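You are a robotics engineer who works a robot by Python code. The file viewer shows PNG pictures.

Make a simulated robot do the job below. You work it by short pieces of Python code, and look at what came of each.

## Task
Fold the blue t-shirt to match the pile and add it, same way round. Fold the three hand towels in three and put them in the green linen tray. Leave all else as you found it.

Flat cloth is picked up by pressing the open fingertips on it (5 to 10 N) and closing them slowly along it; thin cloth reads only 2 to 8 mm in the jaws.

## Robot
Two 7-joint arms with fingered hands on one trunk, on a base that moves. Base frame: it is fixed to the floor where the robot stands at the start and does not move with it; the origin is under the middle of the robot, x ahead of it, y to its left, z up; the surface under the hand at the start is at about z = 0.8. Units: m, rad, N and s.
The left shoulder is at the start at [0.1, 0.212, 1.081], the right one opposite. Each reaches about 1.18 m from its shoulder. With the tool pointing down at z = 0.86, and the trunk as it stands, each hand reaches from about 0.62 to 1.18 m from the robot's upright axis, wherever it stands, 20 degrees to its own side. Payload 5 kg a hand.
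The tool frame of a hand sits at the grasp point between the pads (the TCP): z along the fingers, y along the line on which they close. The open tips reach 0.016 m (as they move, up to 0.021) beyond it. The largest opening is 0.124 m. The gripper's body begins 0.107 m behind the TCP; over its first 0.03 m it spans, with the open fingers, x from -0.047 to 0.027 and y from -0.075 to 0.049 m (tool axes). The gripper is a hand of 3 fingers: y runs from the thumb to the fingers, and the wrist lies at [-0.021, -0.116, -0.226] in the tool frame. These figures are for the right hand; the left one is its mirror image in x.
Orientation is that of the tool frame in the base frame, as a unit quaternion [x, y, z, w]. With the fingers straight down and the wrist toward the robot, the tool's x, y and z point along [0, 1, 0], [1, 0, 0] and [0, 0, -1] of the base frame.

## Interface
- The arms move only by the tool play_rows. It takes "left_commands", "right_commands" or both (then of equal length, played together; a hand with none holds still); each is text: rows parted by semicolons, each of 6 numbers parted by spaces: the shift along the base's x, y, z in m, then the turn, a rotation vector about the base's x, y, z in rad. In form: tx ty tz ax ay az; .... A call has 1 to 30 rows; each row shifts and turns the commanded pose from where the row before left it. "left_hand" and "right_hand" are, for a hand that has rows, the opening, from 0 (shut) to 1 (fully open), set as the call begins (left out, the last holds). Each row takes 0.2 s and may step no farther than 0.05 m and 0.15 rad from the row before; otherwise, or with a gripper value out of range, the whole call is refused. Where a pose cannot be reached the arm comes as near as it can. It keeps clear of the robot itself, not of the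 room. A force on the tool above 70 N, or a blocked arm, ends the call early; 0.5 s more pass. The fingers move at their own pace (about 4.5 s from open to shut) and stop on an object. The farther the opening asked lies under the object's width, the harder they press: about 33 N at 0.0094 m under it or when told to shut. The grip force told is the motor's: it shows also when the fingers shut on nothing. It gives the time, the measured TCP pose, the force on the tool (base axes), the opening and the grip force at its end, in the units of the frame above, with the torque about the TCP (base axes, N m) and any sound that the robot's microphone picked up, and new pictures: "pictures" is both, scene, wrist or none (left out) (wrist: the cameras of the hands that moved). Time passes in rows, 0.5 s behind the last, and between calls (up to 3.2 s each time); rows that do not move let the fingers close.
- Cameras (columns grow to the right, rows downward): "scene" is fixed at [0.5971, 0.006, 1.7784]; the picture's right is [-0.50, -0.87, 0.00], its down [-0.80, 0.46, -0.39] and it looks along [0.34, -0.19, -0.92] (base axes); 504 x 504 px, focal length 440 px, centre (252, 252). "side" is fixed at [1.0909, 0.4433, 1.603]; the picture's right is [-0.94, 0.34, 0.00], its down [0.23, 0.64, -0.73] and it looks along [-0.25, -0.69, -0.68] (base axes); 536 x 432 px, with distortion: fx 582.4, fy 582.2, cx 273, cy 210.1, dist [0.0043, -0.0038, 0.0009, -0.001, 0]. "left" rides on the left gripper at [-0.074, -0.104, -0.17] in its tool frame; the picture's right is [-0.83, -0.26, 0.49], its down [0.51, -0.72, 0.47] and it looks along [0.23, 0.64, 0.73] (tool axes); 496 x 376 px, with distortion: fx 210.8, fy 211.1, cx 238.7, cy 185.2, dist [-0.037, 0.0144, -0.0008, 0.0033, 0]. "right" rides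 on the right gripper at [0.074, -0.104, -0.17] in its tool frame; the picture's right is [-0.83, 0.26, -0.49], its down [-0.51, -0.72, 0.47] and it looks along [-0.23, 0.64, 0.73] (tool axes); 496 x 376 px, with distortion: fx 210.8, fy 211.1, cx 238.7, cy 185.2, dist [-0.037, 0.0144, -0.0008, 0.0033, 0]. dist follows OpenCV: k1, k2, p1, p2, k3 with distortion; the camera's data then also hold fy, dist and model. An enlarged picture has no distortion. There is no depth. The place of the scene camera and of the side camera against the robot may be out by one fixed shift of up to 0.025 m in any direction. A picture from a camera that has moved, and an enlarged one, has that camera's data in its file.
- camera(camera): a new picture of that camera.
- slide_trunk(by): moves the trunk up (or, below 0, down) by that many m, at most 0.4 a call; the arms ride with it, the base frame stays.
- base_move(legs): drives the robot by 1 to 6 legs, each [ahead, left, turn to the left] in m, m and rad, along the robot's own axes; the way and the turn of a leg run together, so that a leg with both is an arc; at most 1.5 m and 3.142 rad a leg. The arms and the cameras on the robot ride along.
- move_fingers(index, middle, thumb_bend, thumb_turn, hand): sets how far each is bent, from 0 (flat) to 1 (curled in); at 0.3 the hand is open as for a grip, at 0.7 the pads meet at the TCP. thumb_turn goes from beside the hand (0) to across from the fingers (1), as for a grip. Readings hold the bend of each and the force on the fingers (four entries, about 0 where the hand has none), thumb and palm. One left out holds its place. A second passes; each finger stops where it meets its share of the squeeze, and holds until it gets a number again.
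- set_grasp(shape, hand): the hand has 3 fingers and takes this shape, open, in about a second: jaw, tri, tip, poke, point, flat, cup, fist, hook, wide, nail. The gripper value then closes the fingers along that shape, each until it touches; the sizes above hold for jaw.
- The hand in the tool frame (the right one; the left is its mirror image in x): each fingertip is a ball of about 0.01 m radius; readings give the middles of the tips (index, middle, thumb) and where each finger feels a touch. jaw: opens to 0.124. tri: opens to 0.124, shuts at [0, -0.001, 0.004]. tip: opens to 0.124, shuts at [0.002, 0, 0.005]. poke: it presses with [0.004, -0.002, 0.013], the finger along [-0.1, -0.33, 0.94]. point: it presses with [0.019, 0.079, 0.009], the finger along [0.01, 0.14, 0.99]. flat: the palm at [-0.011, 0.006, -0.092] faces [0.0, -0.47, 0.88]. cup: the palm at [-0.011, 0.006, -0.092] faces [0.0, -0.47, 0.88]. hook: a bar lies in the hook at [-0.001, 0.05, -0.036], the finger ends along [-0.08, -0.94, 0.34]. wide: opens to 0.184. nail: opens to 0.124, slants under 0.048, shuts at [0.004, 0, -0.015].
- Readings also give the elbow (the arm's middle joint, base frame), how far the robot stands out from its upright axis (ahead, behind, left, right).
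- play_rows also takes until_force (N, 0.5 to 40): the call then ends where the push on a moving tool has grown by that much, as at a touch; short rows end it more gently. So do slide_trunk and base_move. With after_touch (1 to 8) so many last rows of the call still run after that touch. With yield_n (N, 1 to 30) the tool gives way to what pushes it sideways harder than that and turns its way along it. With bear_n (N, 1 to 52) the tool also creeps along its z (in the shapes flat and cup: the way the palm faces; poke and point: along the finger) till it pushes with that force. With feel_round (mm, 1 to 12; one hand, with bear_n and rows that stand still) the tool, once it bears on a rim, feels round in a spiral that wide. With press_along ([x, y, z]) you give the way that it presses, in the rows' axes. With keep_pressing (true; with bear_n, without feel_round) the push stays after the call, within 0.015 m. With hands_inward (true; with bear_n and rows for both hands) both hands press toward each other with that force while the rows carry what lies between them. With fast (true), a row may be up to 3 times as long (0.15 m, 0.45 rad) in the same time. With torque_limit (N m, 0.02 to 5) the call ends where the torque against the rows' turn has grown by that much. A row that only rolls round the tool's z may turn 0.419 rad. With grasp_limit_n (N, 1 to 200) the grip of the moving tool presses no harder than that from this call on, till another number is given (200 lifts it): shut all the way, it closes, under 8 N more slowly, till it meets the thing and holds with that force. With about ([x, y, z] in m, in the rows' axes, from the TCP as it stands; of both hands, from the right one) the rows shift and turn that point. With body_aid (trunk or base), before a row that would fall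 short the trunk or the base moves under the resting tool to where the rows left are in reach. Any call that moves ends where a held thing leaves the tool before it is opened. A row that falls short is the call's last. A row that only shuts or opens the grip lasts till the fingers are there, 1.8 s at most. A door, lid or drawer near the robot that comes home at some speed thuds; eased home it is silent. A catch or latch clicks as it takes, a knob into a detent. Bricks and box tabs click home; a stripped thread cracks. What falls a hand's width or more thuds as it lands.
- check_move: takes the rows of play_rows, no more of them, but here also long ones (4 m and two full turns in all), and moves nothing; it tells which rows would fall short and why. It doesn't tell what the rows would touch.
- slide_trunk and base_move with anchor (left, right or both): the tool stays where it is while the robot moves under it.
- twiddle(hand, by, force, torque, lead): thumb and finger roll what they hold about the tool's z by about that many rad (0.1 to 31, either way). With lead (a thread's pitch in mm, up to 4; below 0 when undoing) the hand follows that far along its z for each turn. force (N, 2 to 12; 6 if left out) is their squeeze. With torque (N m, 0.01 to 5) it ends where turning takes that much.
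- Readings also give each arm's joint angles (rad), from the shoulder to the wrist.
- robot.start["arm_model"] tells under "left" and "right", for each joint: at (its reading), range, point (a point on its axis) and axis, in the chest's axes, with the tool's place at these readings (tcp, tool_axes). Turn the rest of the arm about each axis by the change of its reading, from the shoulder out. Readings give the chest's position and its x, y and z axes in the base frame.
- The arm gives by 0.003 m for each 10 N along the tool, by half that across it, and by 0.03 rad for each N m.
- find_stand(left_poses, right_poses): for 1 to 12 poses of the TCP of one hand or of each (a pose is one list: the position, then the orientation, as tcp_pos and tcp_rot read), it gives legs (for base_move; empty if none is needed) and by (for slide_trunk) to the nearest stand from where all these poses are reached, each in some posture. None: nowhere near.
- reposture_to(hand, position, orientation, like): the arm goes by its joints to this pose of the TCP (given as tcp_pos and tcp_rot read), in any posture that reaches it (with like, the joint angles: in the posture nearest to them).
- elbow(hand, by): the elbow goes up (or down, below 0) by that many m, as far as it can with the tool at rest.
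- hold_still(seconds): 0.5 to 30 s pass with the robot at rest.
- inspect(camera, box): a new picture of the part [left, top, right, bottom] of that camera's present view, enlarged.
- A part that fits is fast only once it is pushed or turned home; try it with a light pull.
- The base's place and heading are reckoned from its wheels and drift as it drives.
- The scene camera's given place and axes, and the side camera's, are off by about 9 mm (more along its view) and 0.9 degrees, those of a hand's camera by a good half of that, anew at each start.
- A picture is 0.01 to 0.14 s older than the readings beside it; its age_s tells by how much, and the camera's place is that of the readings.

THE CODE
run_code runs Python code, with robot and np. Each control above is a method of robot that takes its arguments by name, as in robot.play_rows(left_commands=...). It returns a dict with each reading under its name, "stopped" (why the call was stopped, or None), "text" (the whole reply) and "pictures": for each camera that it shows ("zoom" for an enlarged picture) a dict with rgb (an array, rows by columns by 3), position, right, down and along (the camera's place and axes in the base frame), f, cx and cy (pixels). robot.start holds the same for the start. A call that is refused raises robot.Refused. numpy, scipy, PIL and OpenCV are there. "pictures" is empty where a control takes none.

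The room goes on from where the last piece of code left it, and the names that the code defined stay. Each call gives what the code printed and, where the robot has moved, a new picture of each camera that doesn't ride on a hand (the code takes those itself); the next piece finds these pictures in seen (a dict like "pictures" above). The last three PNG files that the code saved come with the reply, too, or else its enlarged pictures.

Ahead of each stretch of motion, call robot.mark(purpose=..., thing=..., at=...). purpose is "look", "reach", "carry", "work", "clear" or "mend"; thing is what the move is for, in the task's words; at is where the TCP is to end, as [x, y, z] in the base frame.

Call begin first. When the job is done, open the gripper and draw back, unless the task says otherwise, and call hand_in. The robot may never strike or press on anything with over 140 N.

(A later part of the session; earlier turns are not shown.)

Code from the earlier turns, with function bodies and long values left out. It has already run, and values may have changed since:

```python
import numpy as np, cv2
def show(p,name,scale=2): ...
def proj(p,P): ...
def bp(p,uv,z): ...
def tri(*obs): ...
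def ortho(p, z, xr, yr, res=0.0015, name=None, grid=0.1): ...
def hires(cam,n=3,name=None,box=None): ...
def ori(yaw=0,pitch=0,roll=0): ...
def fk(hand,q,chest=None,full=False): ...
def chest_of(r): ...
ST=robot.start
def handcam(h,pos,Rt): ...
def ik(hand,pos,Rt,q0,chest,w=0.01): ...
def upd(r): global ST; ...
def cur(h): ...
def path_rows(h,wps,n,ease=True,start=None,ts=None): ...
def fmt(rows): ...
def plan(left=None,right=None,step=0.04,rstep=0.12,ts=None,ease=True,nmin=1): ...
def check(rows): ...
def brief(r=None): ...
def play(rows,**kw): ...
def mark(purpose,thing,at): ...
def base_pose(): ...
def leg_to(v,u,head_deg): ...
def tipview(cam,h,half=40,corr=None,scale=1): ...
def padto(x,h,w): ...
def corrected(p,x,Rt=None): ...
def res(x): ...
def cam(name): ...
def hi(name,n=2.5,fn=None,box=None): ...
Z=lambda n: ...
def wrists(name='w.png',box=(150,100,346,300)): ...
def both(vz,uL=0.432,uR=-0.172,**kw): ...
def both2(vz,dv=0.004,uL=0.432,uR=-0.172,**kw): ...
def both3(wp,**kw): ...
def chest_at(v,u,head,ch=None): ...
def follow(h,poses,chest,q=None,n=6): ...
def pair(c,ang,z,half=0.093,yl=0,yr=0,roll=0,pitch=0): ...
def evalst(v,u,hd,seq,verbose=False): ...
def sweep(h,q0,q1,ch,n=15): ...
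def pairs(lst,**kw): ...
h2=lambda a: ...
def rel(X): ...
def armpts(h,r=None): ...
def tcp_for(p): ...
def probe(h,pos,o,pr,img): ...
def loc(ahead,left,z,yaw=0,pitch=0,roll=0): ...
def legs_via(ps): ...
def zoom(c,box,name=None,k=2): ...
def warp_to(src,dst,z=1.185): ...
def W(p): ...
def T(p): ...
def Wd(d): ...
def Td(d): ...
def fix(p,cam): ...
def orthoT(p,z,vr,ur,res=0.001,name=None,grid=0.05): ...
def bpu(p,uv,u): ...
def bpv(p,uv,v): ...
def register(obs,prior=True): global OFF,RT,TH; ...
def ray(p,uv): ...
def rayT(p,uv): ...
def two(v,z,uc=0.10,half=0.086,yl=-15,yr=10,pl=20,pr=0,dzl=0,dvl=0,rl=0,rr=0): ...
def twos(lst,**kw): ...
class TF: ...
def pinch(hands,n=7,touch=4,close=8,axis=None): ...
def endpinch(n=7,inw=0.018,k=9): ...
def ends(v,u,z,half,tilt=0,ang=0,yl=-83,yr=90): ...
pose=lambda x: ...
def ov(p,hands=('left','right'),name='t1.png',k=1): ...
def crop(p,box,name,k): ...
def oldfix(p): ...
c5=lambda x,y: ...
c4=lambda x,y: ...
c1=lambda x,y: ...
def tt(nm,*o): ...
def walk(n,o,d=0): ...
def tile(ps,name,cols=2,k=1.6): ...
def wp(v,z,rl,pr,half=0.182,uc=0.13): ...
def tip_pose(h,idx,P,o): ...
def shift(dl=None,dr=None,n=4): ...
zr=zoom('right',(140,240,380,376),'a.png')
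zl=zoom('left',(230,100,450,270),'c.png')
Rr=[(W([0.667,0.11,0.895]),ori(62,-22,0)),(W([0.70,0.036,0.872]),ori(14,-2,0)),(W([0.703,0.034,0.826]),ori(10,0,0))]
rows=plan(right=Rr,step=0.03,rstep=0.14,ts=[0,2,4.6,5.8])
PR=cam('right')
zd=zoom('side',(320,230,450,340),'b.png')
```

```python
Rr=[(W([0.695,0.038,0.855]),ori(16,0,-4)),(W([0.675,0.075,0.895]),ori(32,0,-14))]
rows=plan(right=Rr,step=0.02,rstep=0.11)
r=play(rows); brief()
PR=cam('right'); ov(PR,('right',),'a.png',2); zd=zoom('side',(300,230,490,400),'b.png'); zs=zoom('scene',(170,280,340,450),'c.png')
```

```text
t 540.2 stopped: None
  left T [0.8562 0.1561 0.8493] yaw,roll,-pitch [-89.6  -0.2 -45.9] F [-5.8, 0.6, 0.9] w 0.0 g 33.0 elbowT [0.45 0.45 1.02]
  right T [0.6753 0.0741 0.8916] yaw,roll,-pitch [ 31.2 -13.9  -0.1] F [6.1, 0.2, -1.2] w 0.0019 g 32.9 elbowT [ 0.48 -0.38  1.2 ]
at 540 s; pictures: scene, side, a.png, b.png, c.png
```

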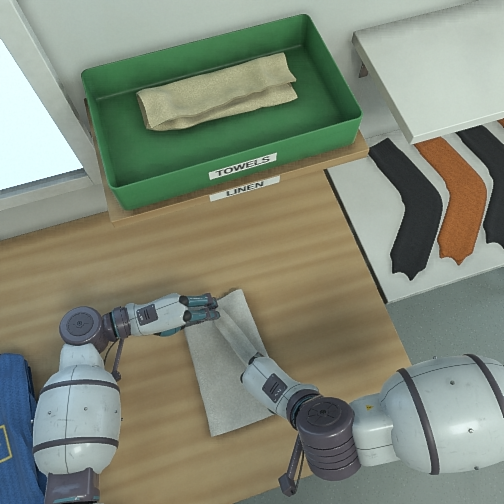

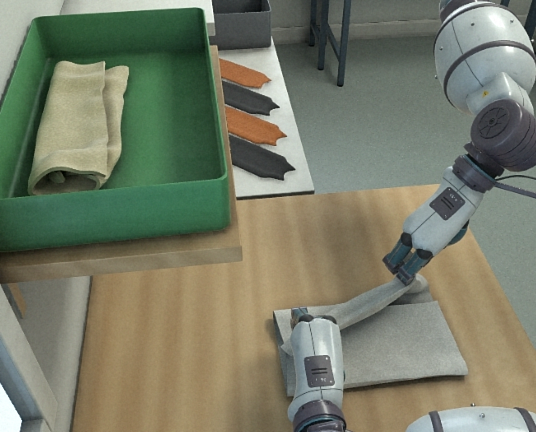

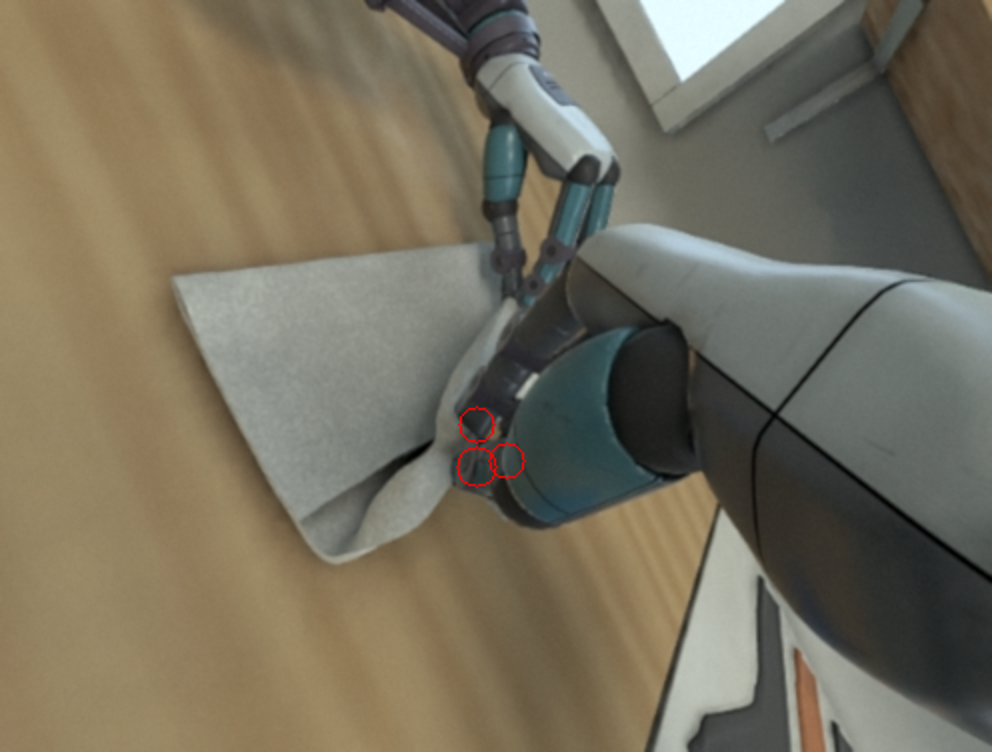

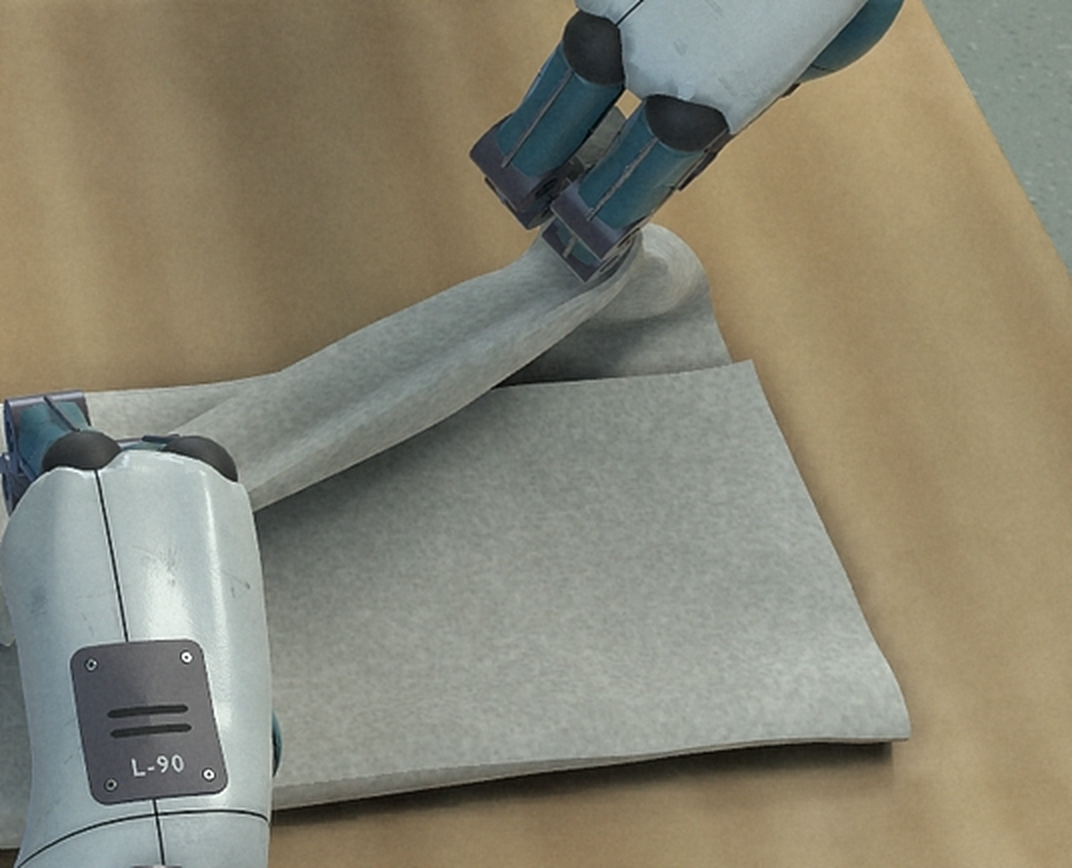

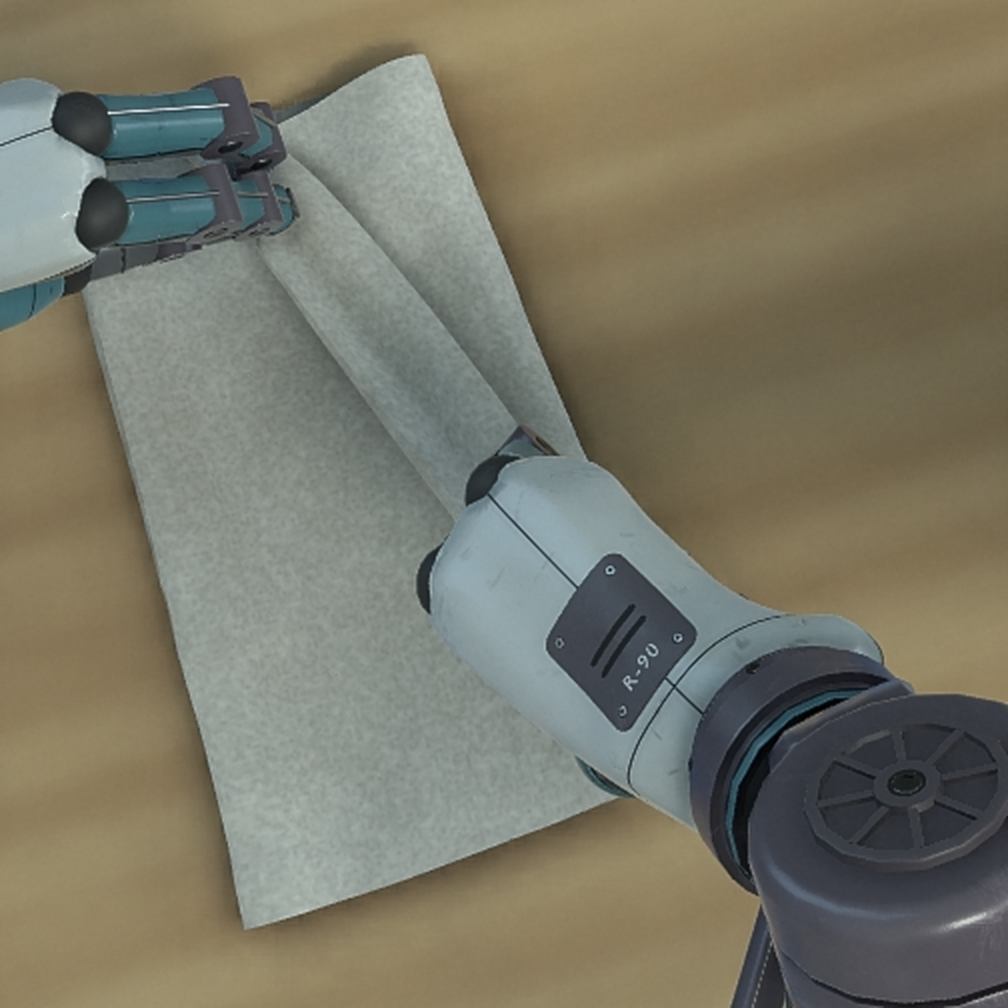

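```python
Rr=[(W([0.675,0.125,0.885]),ori(38,0,-22)),(W([0.672,0.165,0.855]),ori(42,0,-30))]
rows=plan(right=Rr,step=0.02,rstep=0.11)
print(check(rows)[:100])
r=play(rows); brief()
PR=cam('right'); PL=cam('left'); tile([PL,PR],'c.png')
SC=hi('scene',2.0); orthoT(SC,0.812,(0.55,0.95),(-0.15,0.35),0.0005,'b.png')
zd=zoom('side',(260,260,500,432),'a.png')
```

```text
every row is in reach
right fingertips at the last pose, as now bent (base frame): [[0.766, -0.012, 
t 542.3 stopped: None
  left T [0.8568 0.1572 0.8485] yaw,roll,-pitch [-89.5  -0.1 -45.7] F [-2.4, 2.2, -0.1] w 0.0 g 32.8 elbowT [0.45 0.45 1.02]
  right T [0.6714 0.1653 0.855 ] yaw,roll,-pitch [ 42.3 -30.2   0.1] F [2.6, -1.7, 0.2] w 0.0019 g 33.1 elbowT [ 0.52 -0.27  1.19]
at 542 s; pictures: scene, side, c.png, b.png, a.png
```

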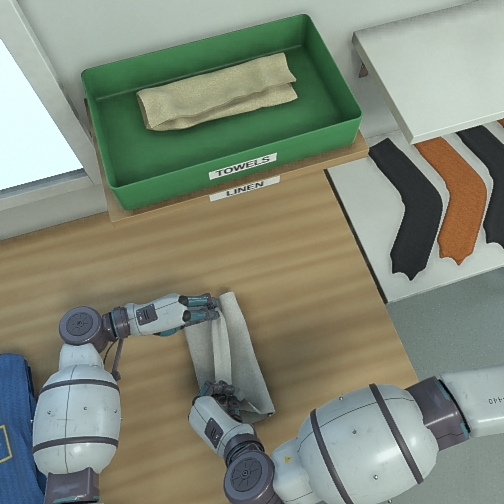

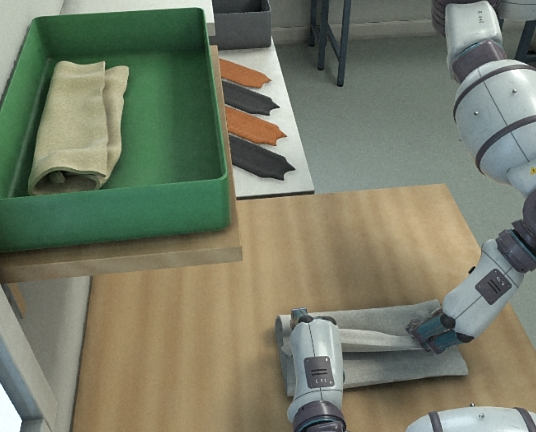

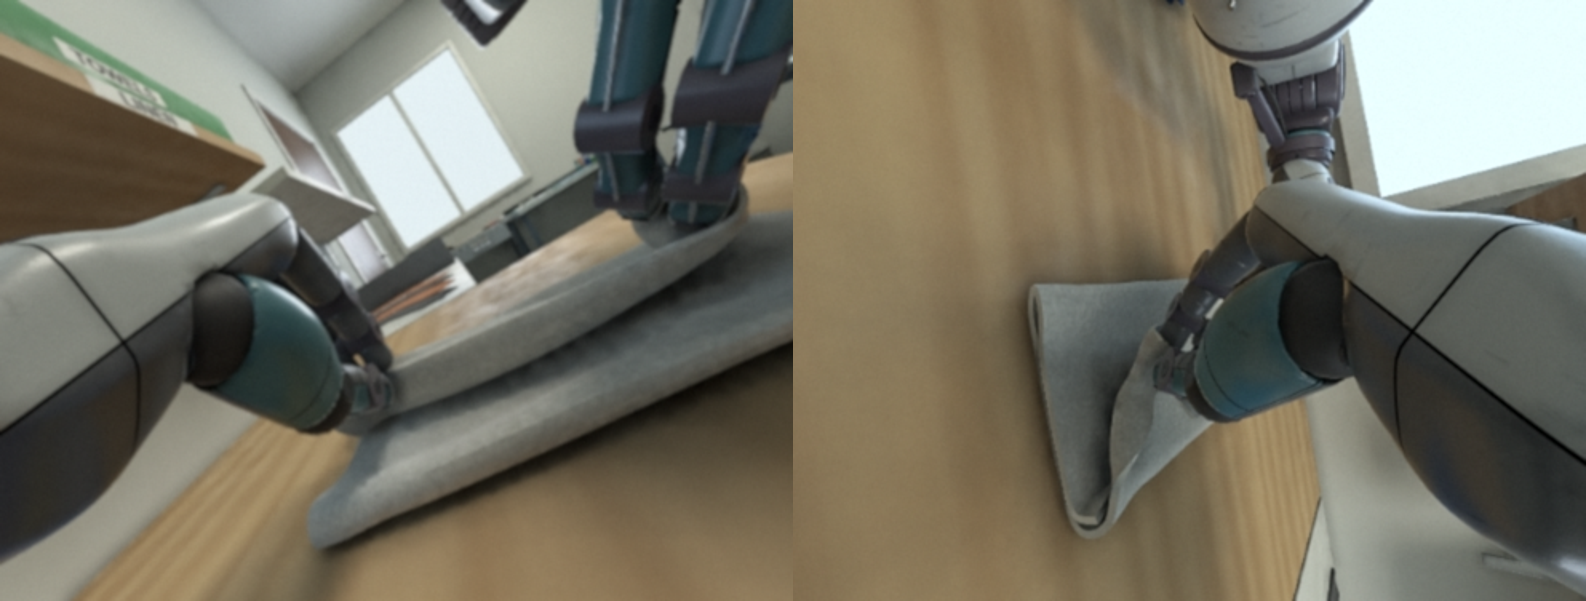

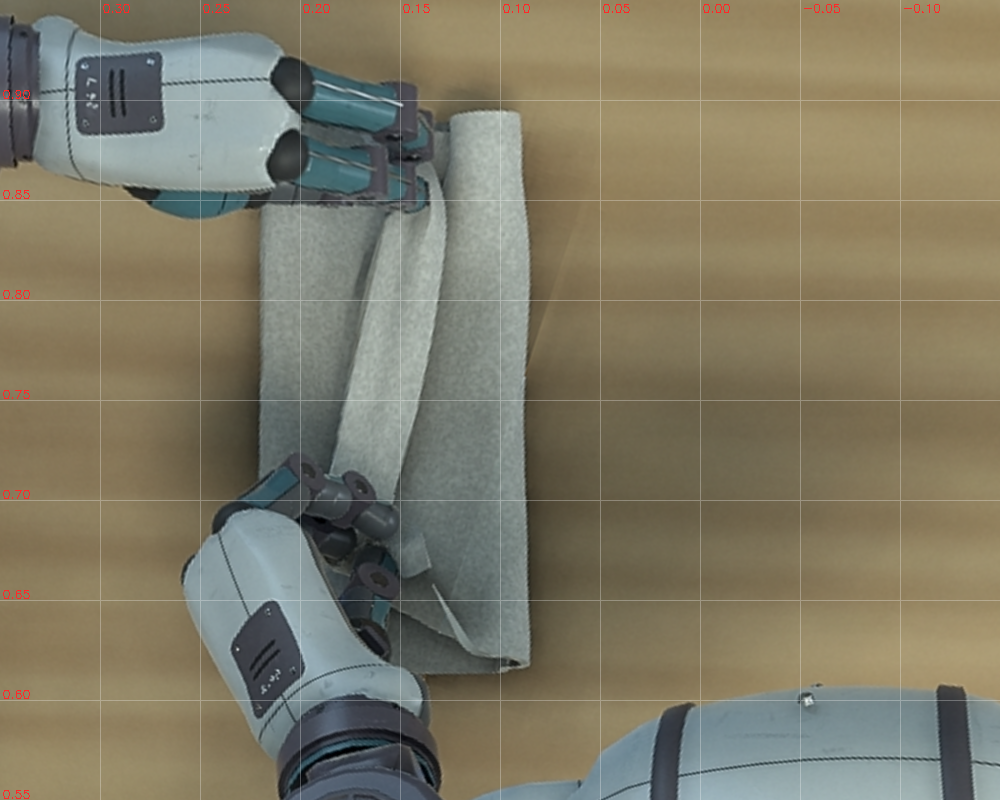

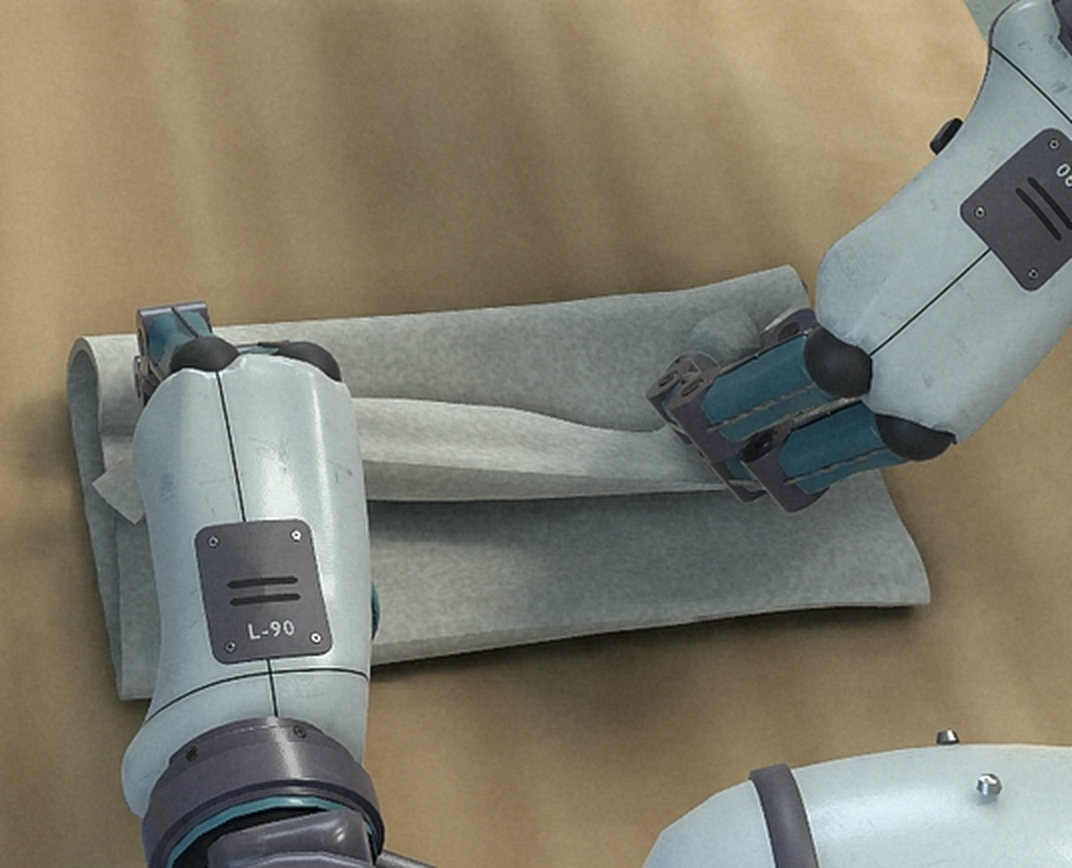

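```python
rows=plan(left=[(W([0.856,0.154,0.843]),ori(-90,38,0))],right=[(W([0.669,0.163,0.841]),ori(42,0,-28))],nmin=2)
r=play(rows)
mark('clear','white hand towel',W([0.66,0.20,0.89]))
r=play({'left':Z(3),'right':Z(3)},left_hand=0.34,right_hand=0.38)
L=[(W([0.856,0.182,0.858]),ori(-90,38,0)),(W([0.856,0.205,0.895]),ori(-90,28,0))]
Rr=[(W([0.657,0.182,0.858]),ori(42,0,-28)),(W([0.648,0.195,0.895]),ori(48,0,-18))]
r=play(plan(left=L,right=Rr,step=0.02)); brief()
PR=cam('right'); PL=cam('left'); tile([PL,PR],'c.png')
SC=hi('scene',2.0); orthoT(SC,0.815,(0.55,0.95),(-0.15,0.35),0.0005,'b.png')
zd=zoom('side',(260,260,500,432),'a.png')
```

```text
t 546.6 stopped: None
  left T [0.8562 0.2049 0.8947] yaw,roll,-pitch [-89.8  -0.4 -27.8] F [-0.2, 1.0, -0.1] w 0.0426 g 0.0 elbowT [0.45 0.51 1.08]
  right T [0.6482 0.1949 0.8951] yaw,roll,-pitch [ 47.9 -18.2  -0.2] F [0.0, 0.0, 0.2] w 0.0464 g 0.0 elbowT [ 0.52 -0.29  1.2 ]
at 547 s; pictures: scene, side, c.png, b.png, a.png
```

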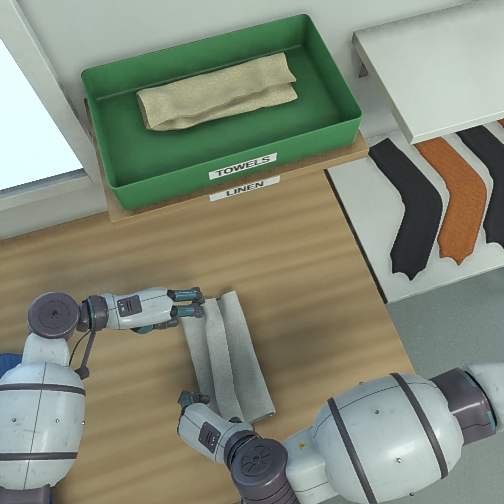

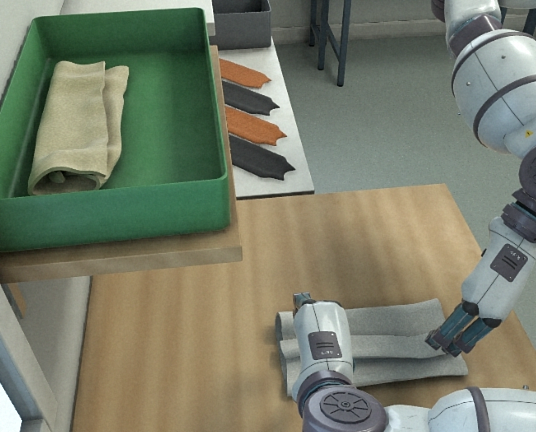

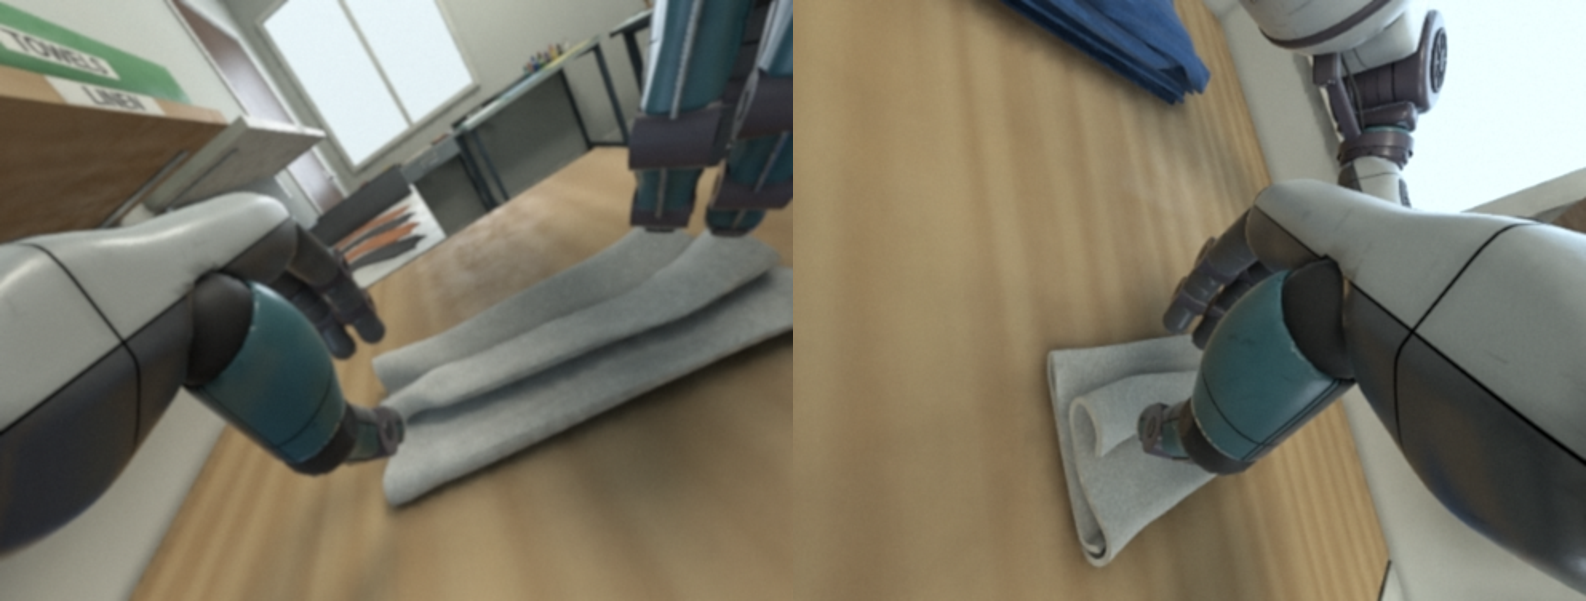

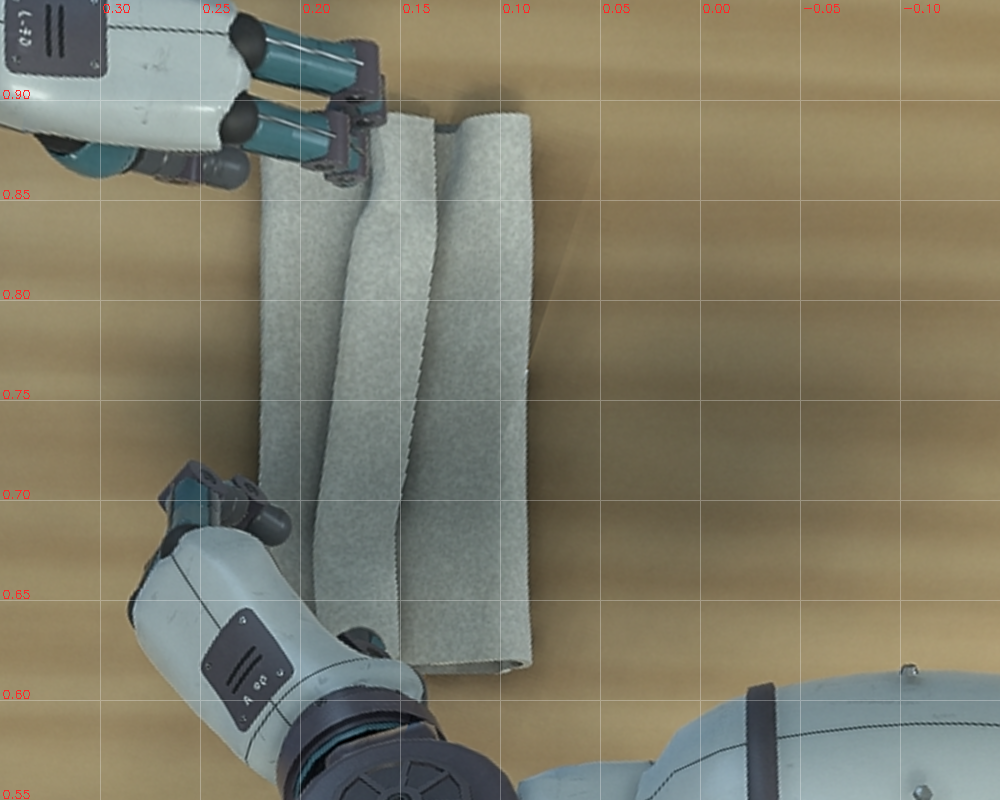

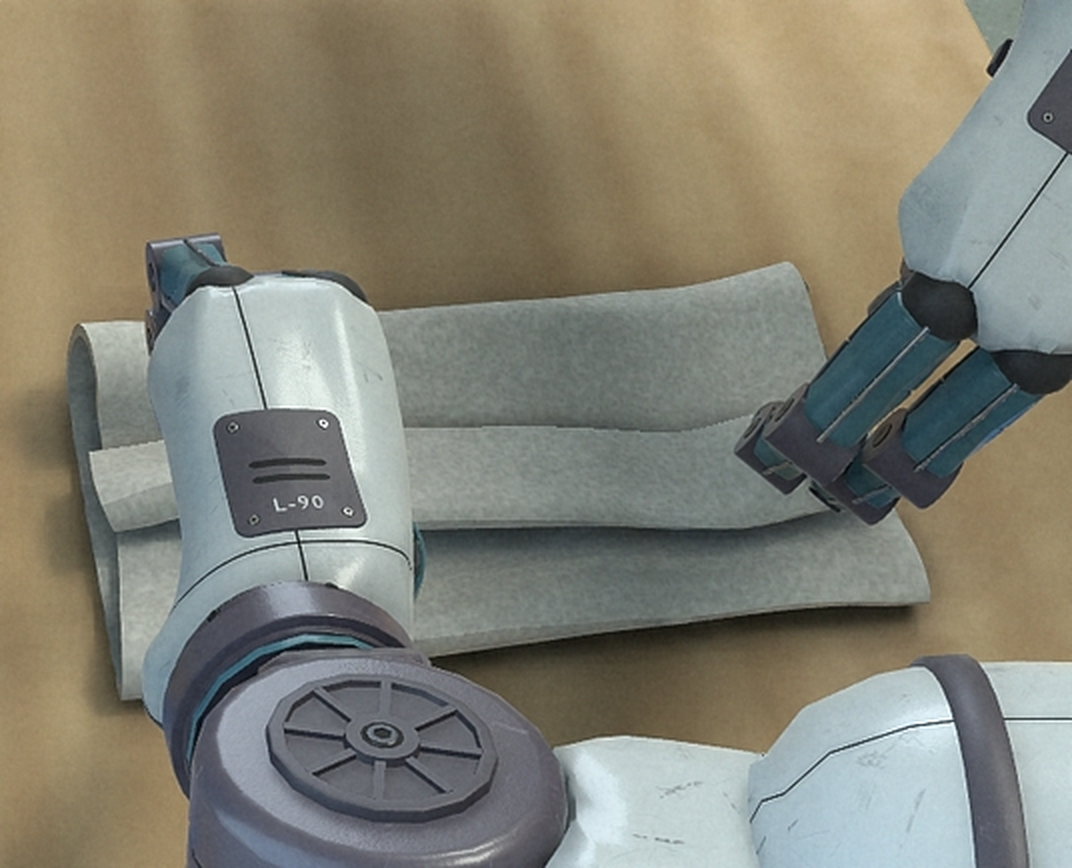

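```python
zs=zoom('scene',(170,280,320,430),'b.png'); zr=zoom('right',(140,195,300,365),'c.png'); zl=zoom('left',(220,130,496,330),'a.png')
```

```text
at 547 s; pictures: b.png, c.png, a.png
```

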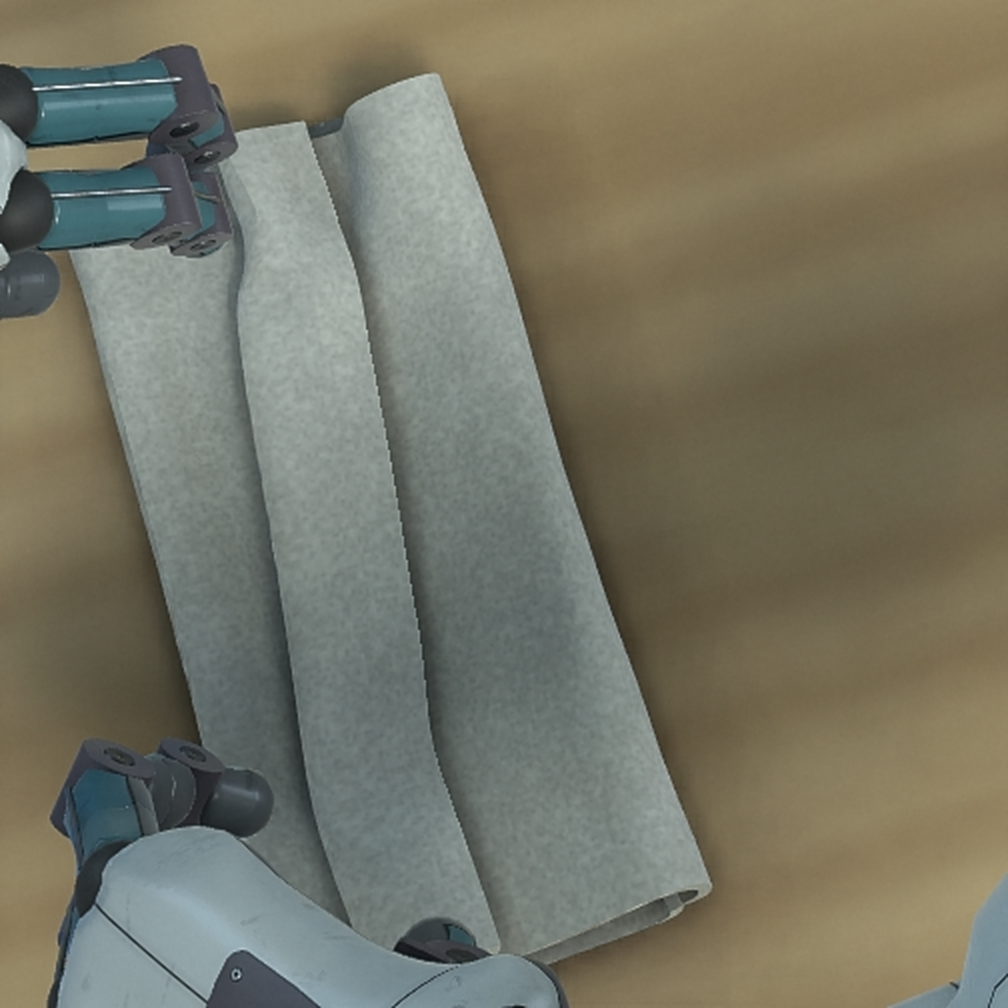

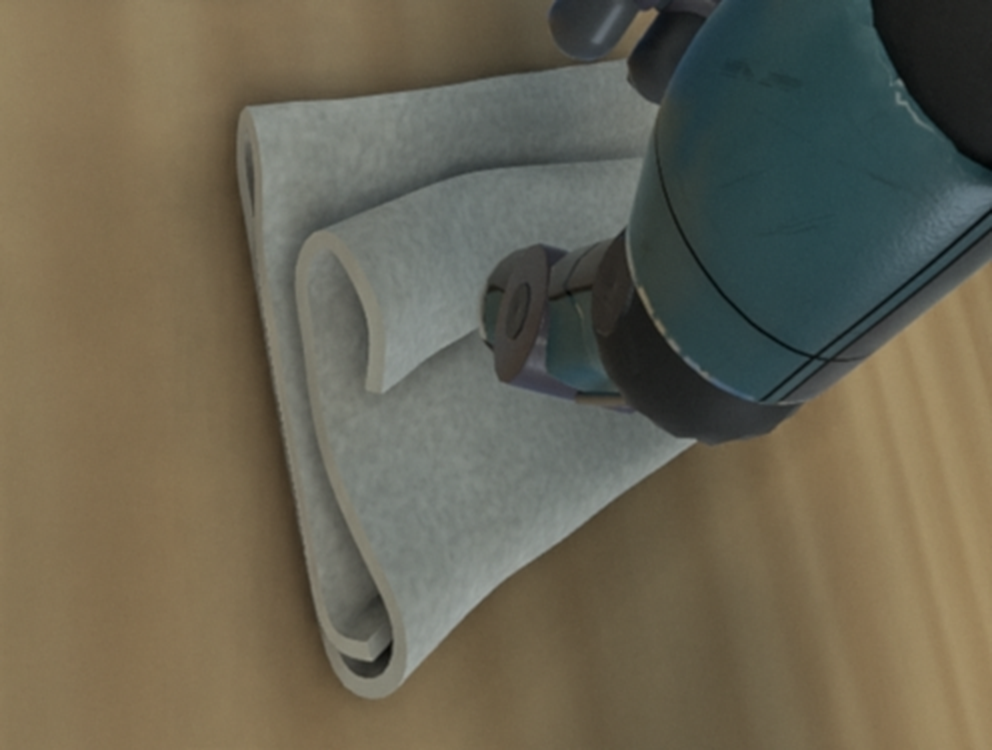

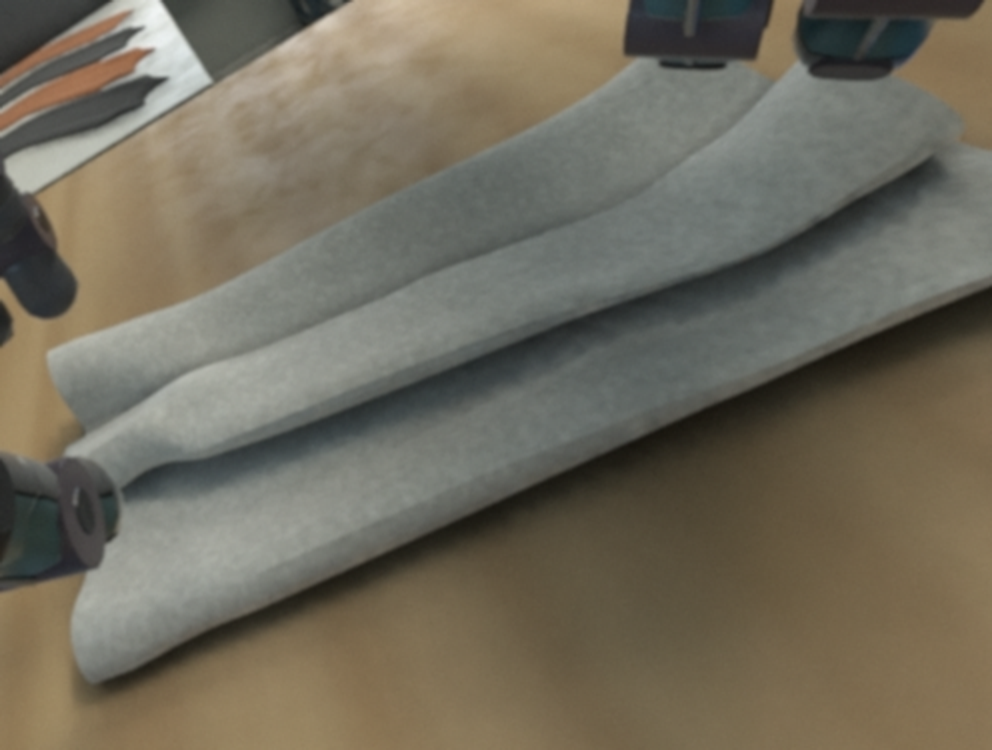

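```python
tt('hem near',(zs,h2((497,950))),(zr,h2((378,392))))
tt('hem far',(zs,h2((305,122))),(zd,h2((90,452))))
tt('fold far top',(zs,h2((410,79))),(zd,h2((98,350))))
tt('valley far',(zs,h2((325,135))),(zd,h2((100,440))))
for uv in[(405,650),(370,560),(335,470),(312,380),(300,290),(320,232),(365,290),(378,392),(360,665),(330,640),(280,400),(250,110)]:
    o_,d_=rayT(zr,h2(uv)); t=(0.618-o_[0])/d_[0]; print(uv,(o_+t*d_).round(4))
```

```text
hem near [0.6203 0.1513 0.8363] [0.0002, 0.0002]
hem far [0.8885 0.1326 0.819 ] [0.0002, 0.0002]
fold far top [0.8838 0.0973 0.833 ] [0.0035, 0.0035]
valley far [0.8834 0.1271 0.8168] [0.001, 0.001]
(405, 650) [0.618  0.0962 0.832 ]
(370, 560) [0.618  0.1142 0.8243]
(335, 470) [0.618  0.1337 0.816 ]
(312, 380) [0.618  0.1548 0.8126]
(300, 290) [0.618  0.1767 0.8141]
(320, 232) [0.618  0.1899 0.8277]
(365, 290) [0.618  0.175  0.8421]
(378, 392) [0.618  0.152  0.8398]
(360, 665) [0.618  0.0896 0.8122]
(330, 640) [0.618  0.0932 0.8005]
(280, 400) [0.618  0.1498 0.7955]
(250, 110) [0.618  0.2248 0.8047]
at 547 s; pictures: none, as the robot has not moved
```

```python
oL=ori(-92,-10,0); oR=ori(52,14,0)
L=[tip_pose('left',[0,1],[0.845,0.135,0.875],ori(-91,5,0)),tip_pose('left',[0,1],[0.842,0.116,0.845],oL),tip_pose('left',[0,1],[0.842,0.123,0.833],oL),tip_pose('left',[0,1],[0.842,0.14,0.829],oL),tip_pose('left',[0,1],[0.842,0.215,0.829],oL),tip_pose('left',[0,1],[0.842,0.235,0.85],oL)]
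Rr=[tip_pose('right',[2],[0.655,0.145,0.878],ori(50,6,-8)),tip_pose('right',[2],[0.672,0.128,0.845],oR),tip_pose('right',[2],[0.672,0.135,0.832],oR),tip_pose('right',[2],[0.672,0.155,0.828],oR),tip_pose('right',[2],[0.672,0.238,0.828],oR),tip_pose('right',[2],[0.672,0.255,0.85],oR)]
rows=plan(left=L,right=Rr,step=0.02,rstep=0.11,ts=[0,4,7,8.3,10,16,18.5])
print(len(rows['left']),check(rows)[:200])
mark('mend','white hand towel',Rr[-1][0])
r=play(rows); brief()
PR=cam('right'); PL=cam('left'); tile([PL,PR],'c.png')
SC=hi('scene',2.0); orthoT(SC,0.815,(0.55,0.95),(-0.15,0.35),0.0005,'b.png')
zd=zoom('side',(260,260,500,432),'a.png')
```

```text
20 every row is in reach
left fingertips at the last pose, as now bent (base frame): [[0.925, 0.0, 0.851], [0.947, -0.008, 0.851], [0.951, 0.055, 0.863]]
right fingertips at the last pose, as now bent (b
t 551.0 stopped: None
  left T [0.8394 0.2641 0.8606] yaw,roll,-pitch [-92.2   0.1  10.2] F [-0.8, 0.2, -0.6] w 0.0426 g 0.1 elbowT [0.47 0.53 1.14]
  right T [0.6914 0.2806 0.8623] yaw,roll,-pitch [ 52.1   0.2 -13.7] F [-0.4, 0.0, 0.3] w 0.0464 g 0.0 elbowT [ 0.5  -0.29  1.14]
at 551 s; pictures: scene, side, c.png, b.png, a.png
```

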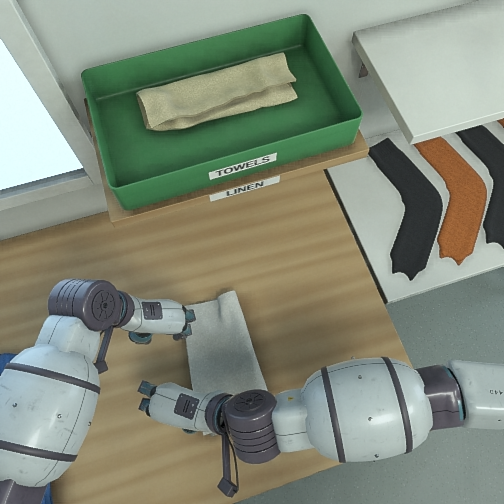

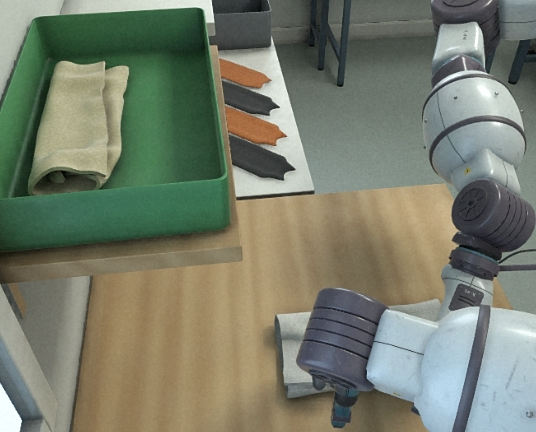

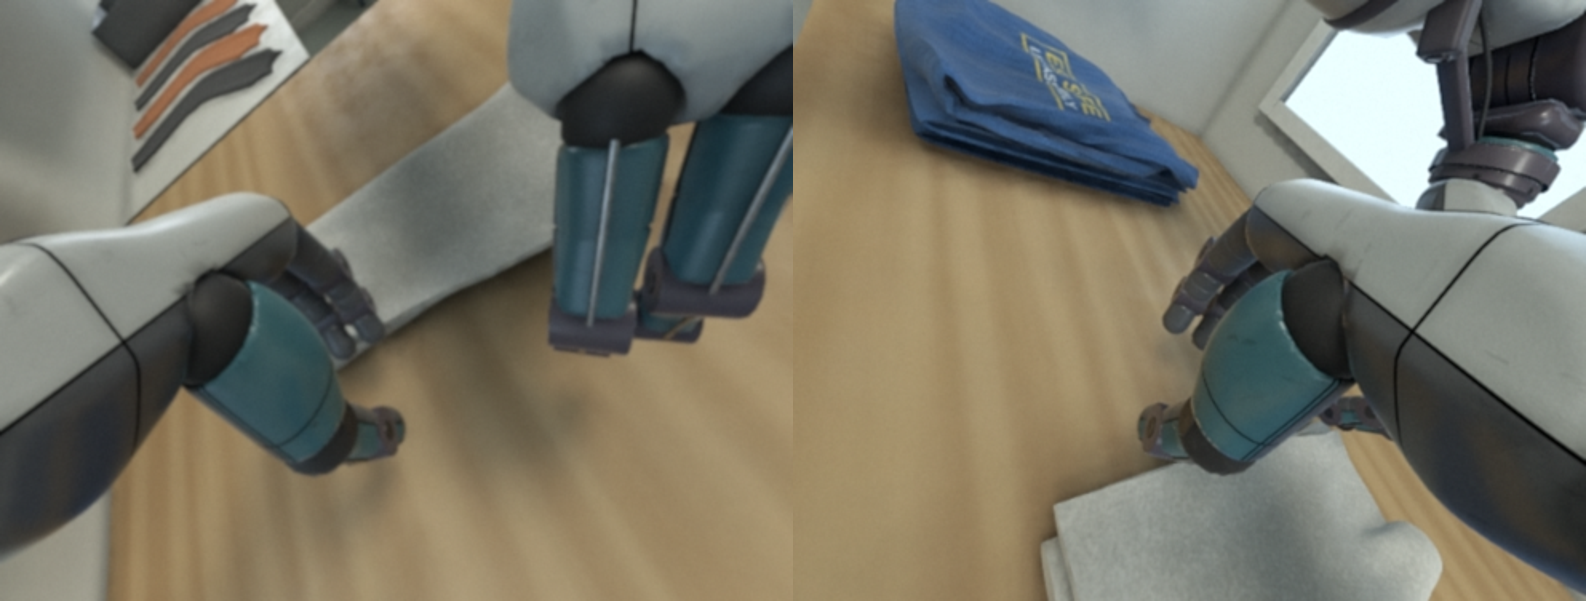

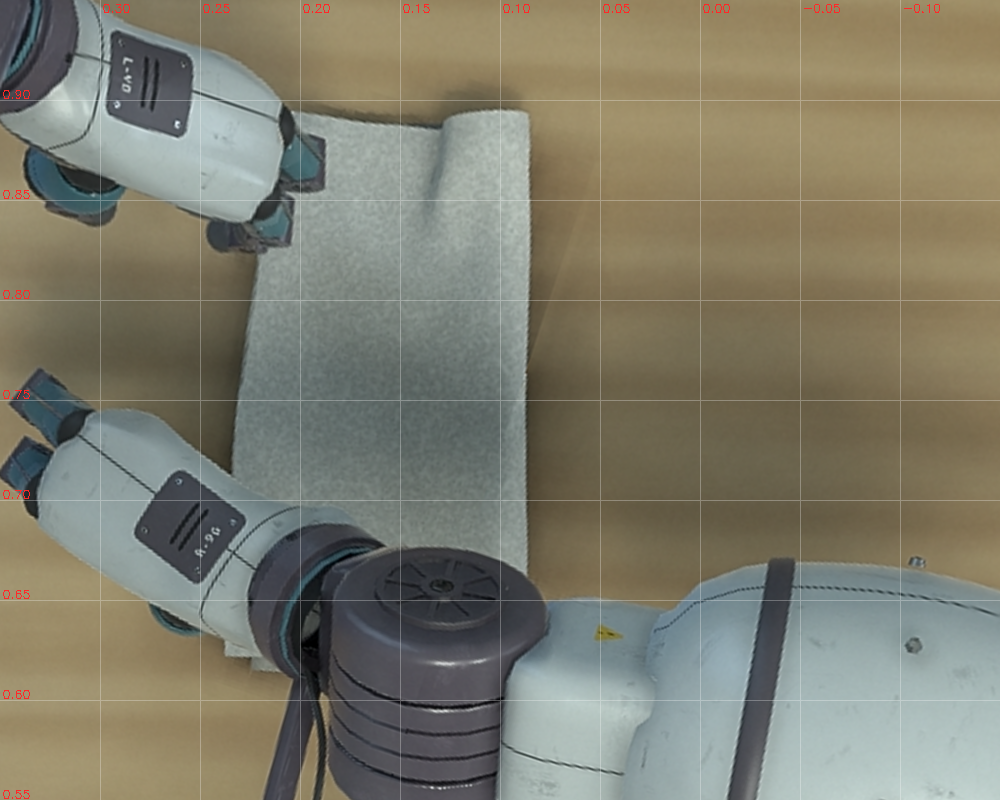

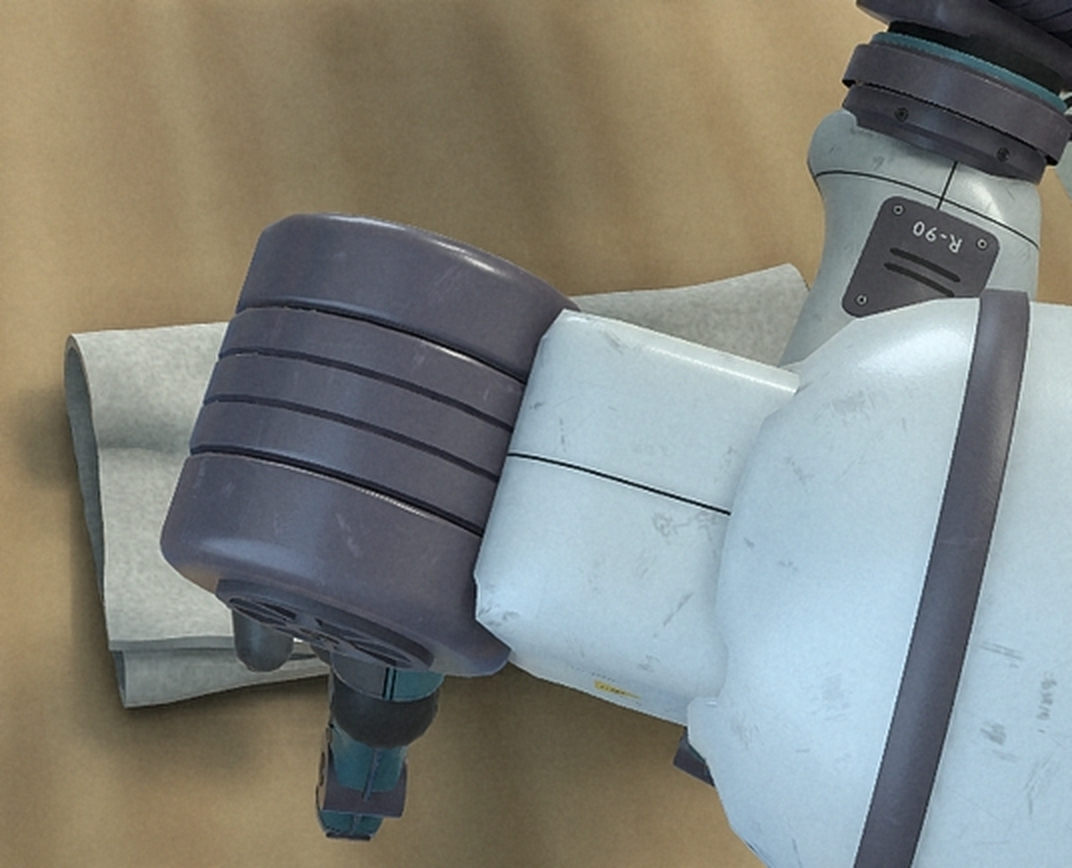

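```python
def rel(a,l,z,yaw=0,pitch=0,roll=0):
    (v,u),hd=base_pose(); h=np.radians(hd)
    return W([v+a*np.cos(h)-l*np.sin(h),u+a*np.sin(h)+l*np.cos(h),z]),ori(yaw+hd,pitch,roll)
L=[(W([0.80,0.29,0.95]),ori(-50,10,-8)),rel(0.60,0.22,1.08,50,5,-70)]
Rr=[(W([0.68,0.18,0.95]),ori(40,22,0)),rel(0.62,-0.22,1.10,10,45,0)]
rows=plan(left=L,right=Rr,step=0.04,rstep=0.145,ts=[0,1,3.3])
print(len(rows['left']),check(rows))
print(legs_via([(0.03,0.09,65)]))
```

```text
22 left hand would fall short: row 21, 22 (row 21: joint 4 at its end (1 is at the shoulder); short by 0.011 m and 0.087 rad; the last pose is in reach with the trunk moved by 0.05 m; with body_aid the robot looks for a place from which the rows are in reach)
right hand would fall short: row 21 (row 21: joint 4 at its end (1 is at the shoulder); short by 0.009 m and 0.017 rad; the last pose is in reach with the trunk moved by 0.05 m; with body_aid the robot looks for a place from which the rows are in reach)
left fingertips at the last pose, as now bent (base frame): [[0.764, 0.126, 1.087], [0.76, 0.134, 1.065], [0.713, 0.091, 1.078]]
right fingertips at the last pose, as now bent (base frame): [[0.658, -0.31, 1.12], [0.655, -0.334, 1.12], [0.608, -0.313, 1.072]]
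[[0.018427277278307102, 0.00025539256386577586, 1.145900105813169]]
at 551 s; pictures: scene, side
```

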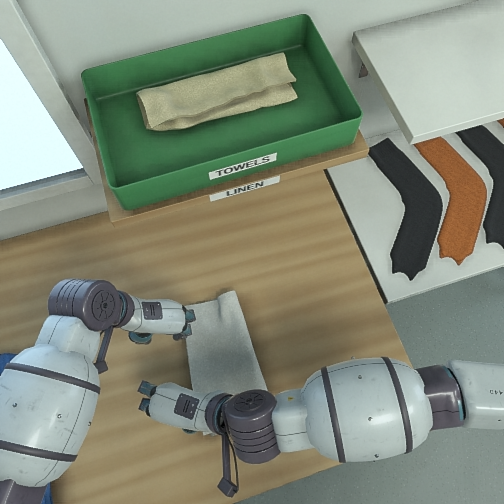

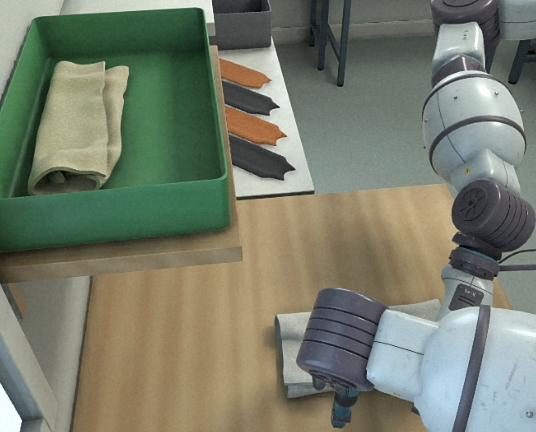

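```python
L=[(W([0.81,0.29,0.95]),ori(-50,10,-8)),rel(0.68,0.22,1.07,50,5,-70)]
Rr=[(W([0.70,0.18,0.95]),ori(40,22,0)),rel(0.68,-0.22,1.08,10,45,0)]
rows=plan(left=L,right=Rr,step=0.04,rstep=0.145,ts=[0,1,3.3])
c=check(rows); print(len(rows['left']),c)
if 'every row' in c:
    mark('reach','teal hand towel',W([0.15,0.72,1.07]))
    r=play(rows,left_hand=0.42,right_hand=0.42); brief()
    SC=hi('scene',2.0); orthoT(SC,0.815,(0.55,0.95),(-0.15,0.35),0.0005,'b.png'); SCW=SC
    print(ST['stands out'])
```

```text
22 every row is in reach
left fingertips at the last pose, as now bent (base frame): [[0.841, 0.104, 1.077], [0.837, 0.111, 1.054], [0.79, 0.068, 1.068]]
right fingertips at the last pose, as now bent (base frame): [[0.716, -0.327, 1.1], [0.713, -0.351, 1.1], [0.666, -0.329, 1.053]]
t 555.8 stopped: None
  left T [0.6972 0.2939 1.0707] yaw,roll,-pitch [ 49.5 -70.   -4.9] F [0.2, 1.1, 0.3] w 0.0513 g 0.0 elbowT [0.16 0.61 0.94]
  right T [ 0.6929 -0.1476  1.0809] yaw,roll,-pitch [  9.4   0.  -45.3] F [-0.2, 0.1, 0.6] w 0.0517 g 0.0 elbowT [ 0.22 -0.58  1.19]
[0.73, 0.26, 0.62, 0.74]
at 556 s; pictures: scene, side, b.png
```

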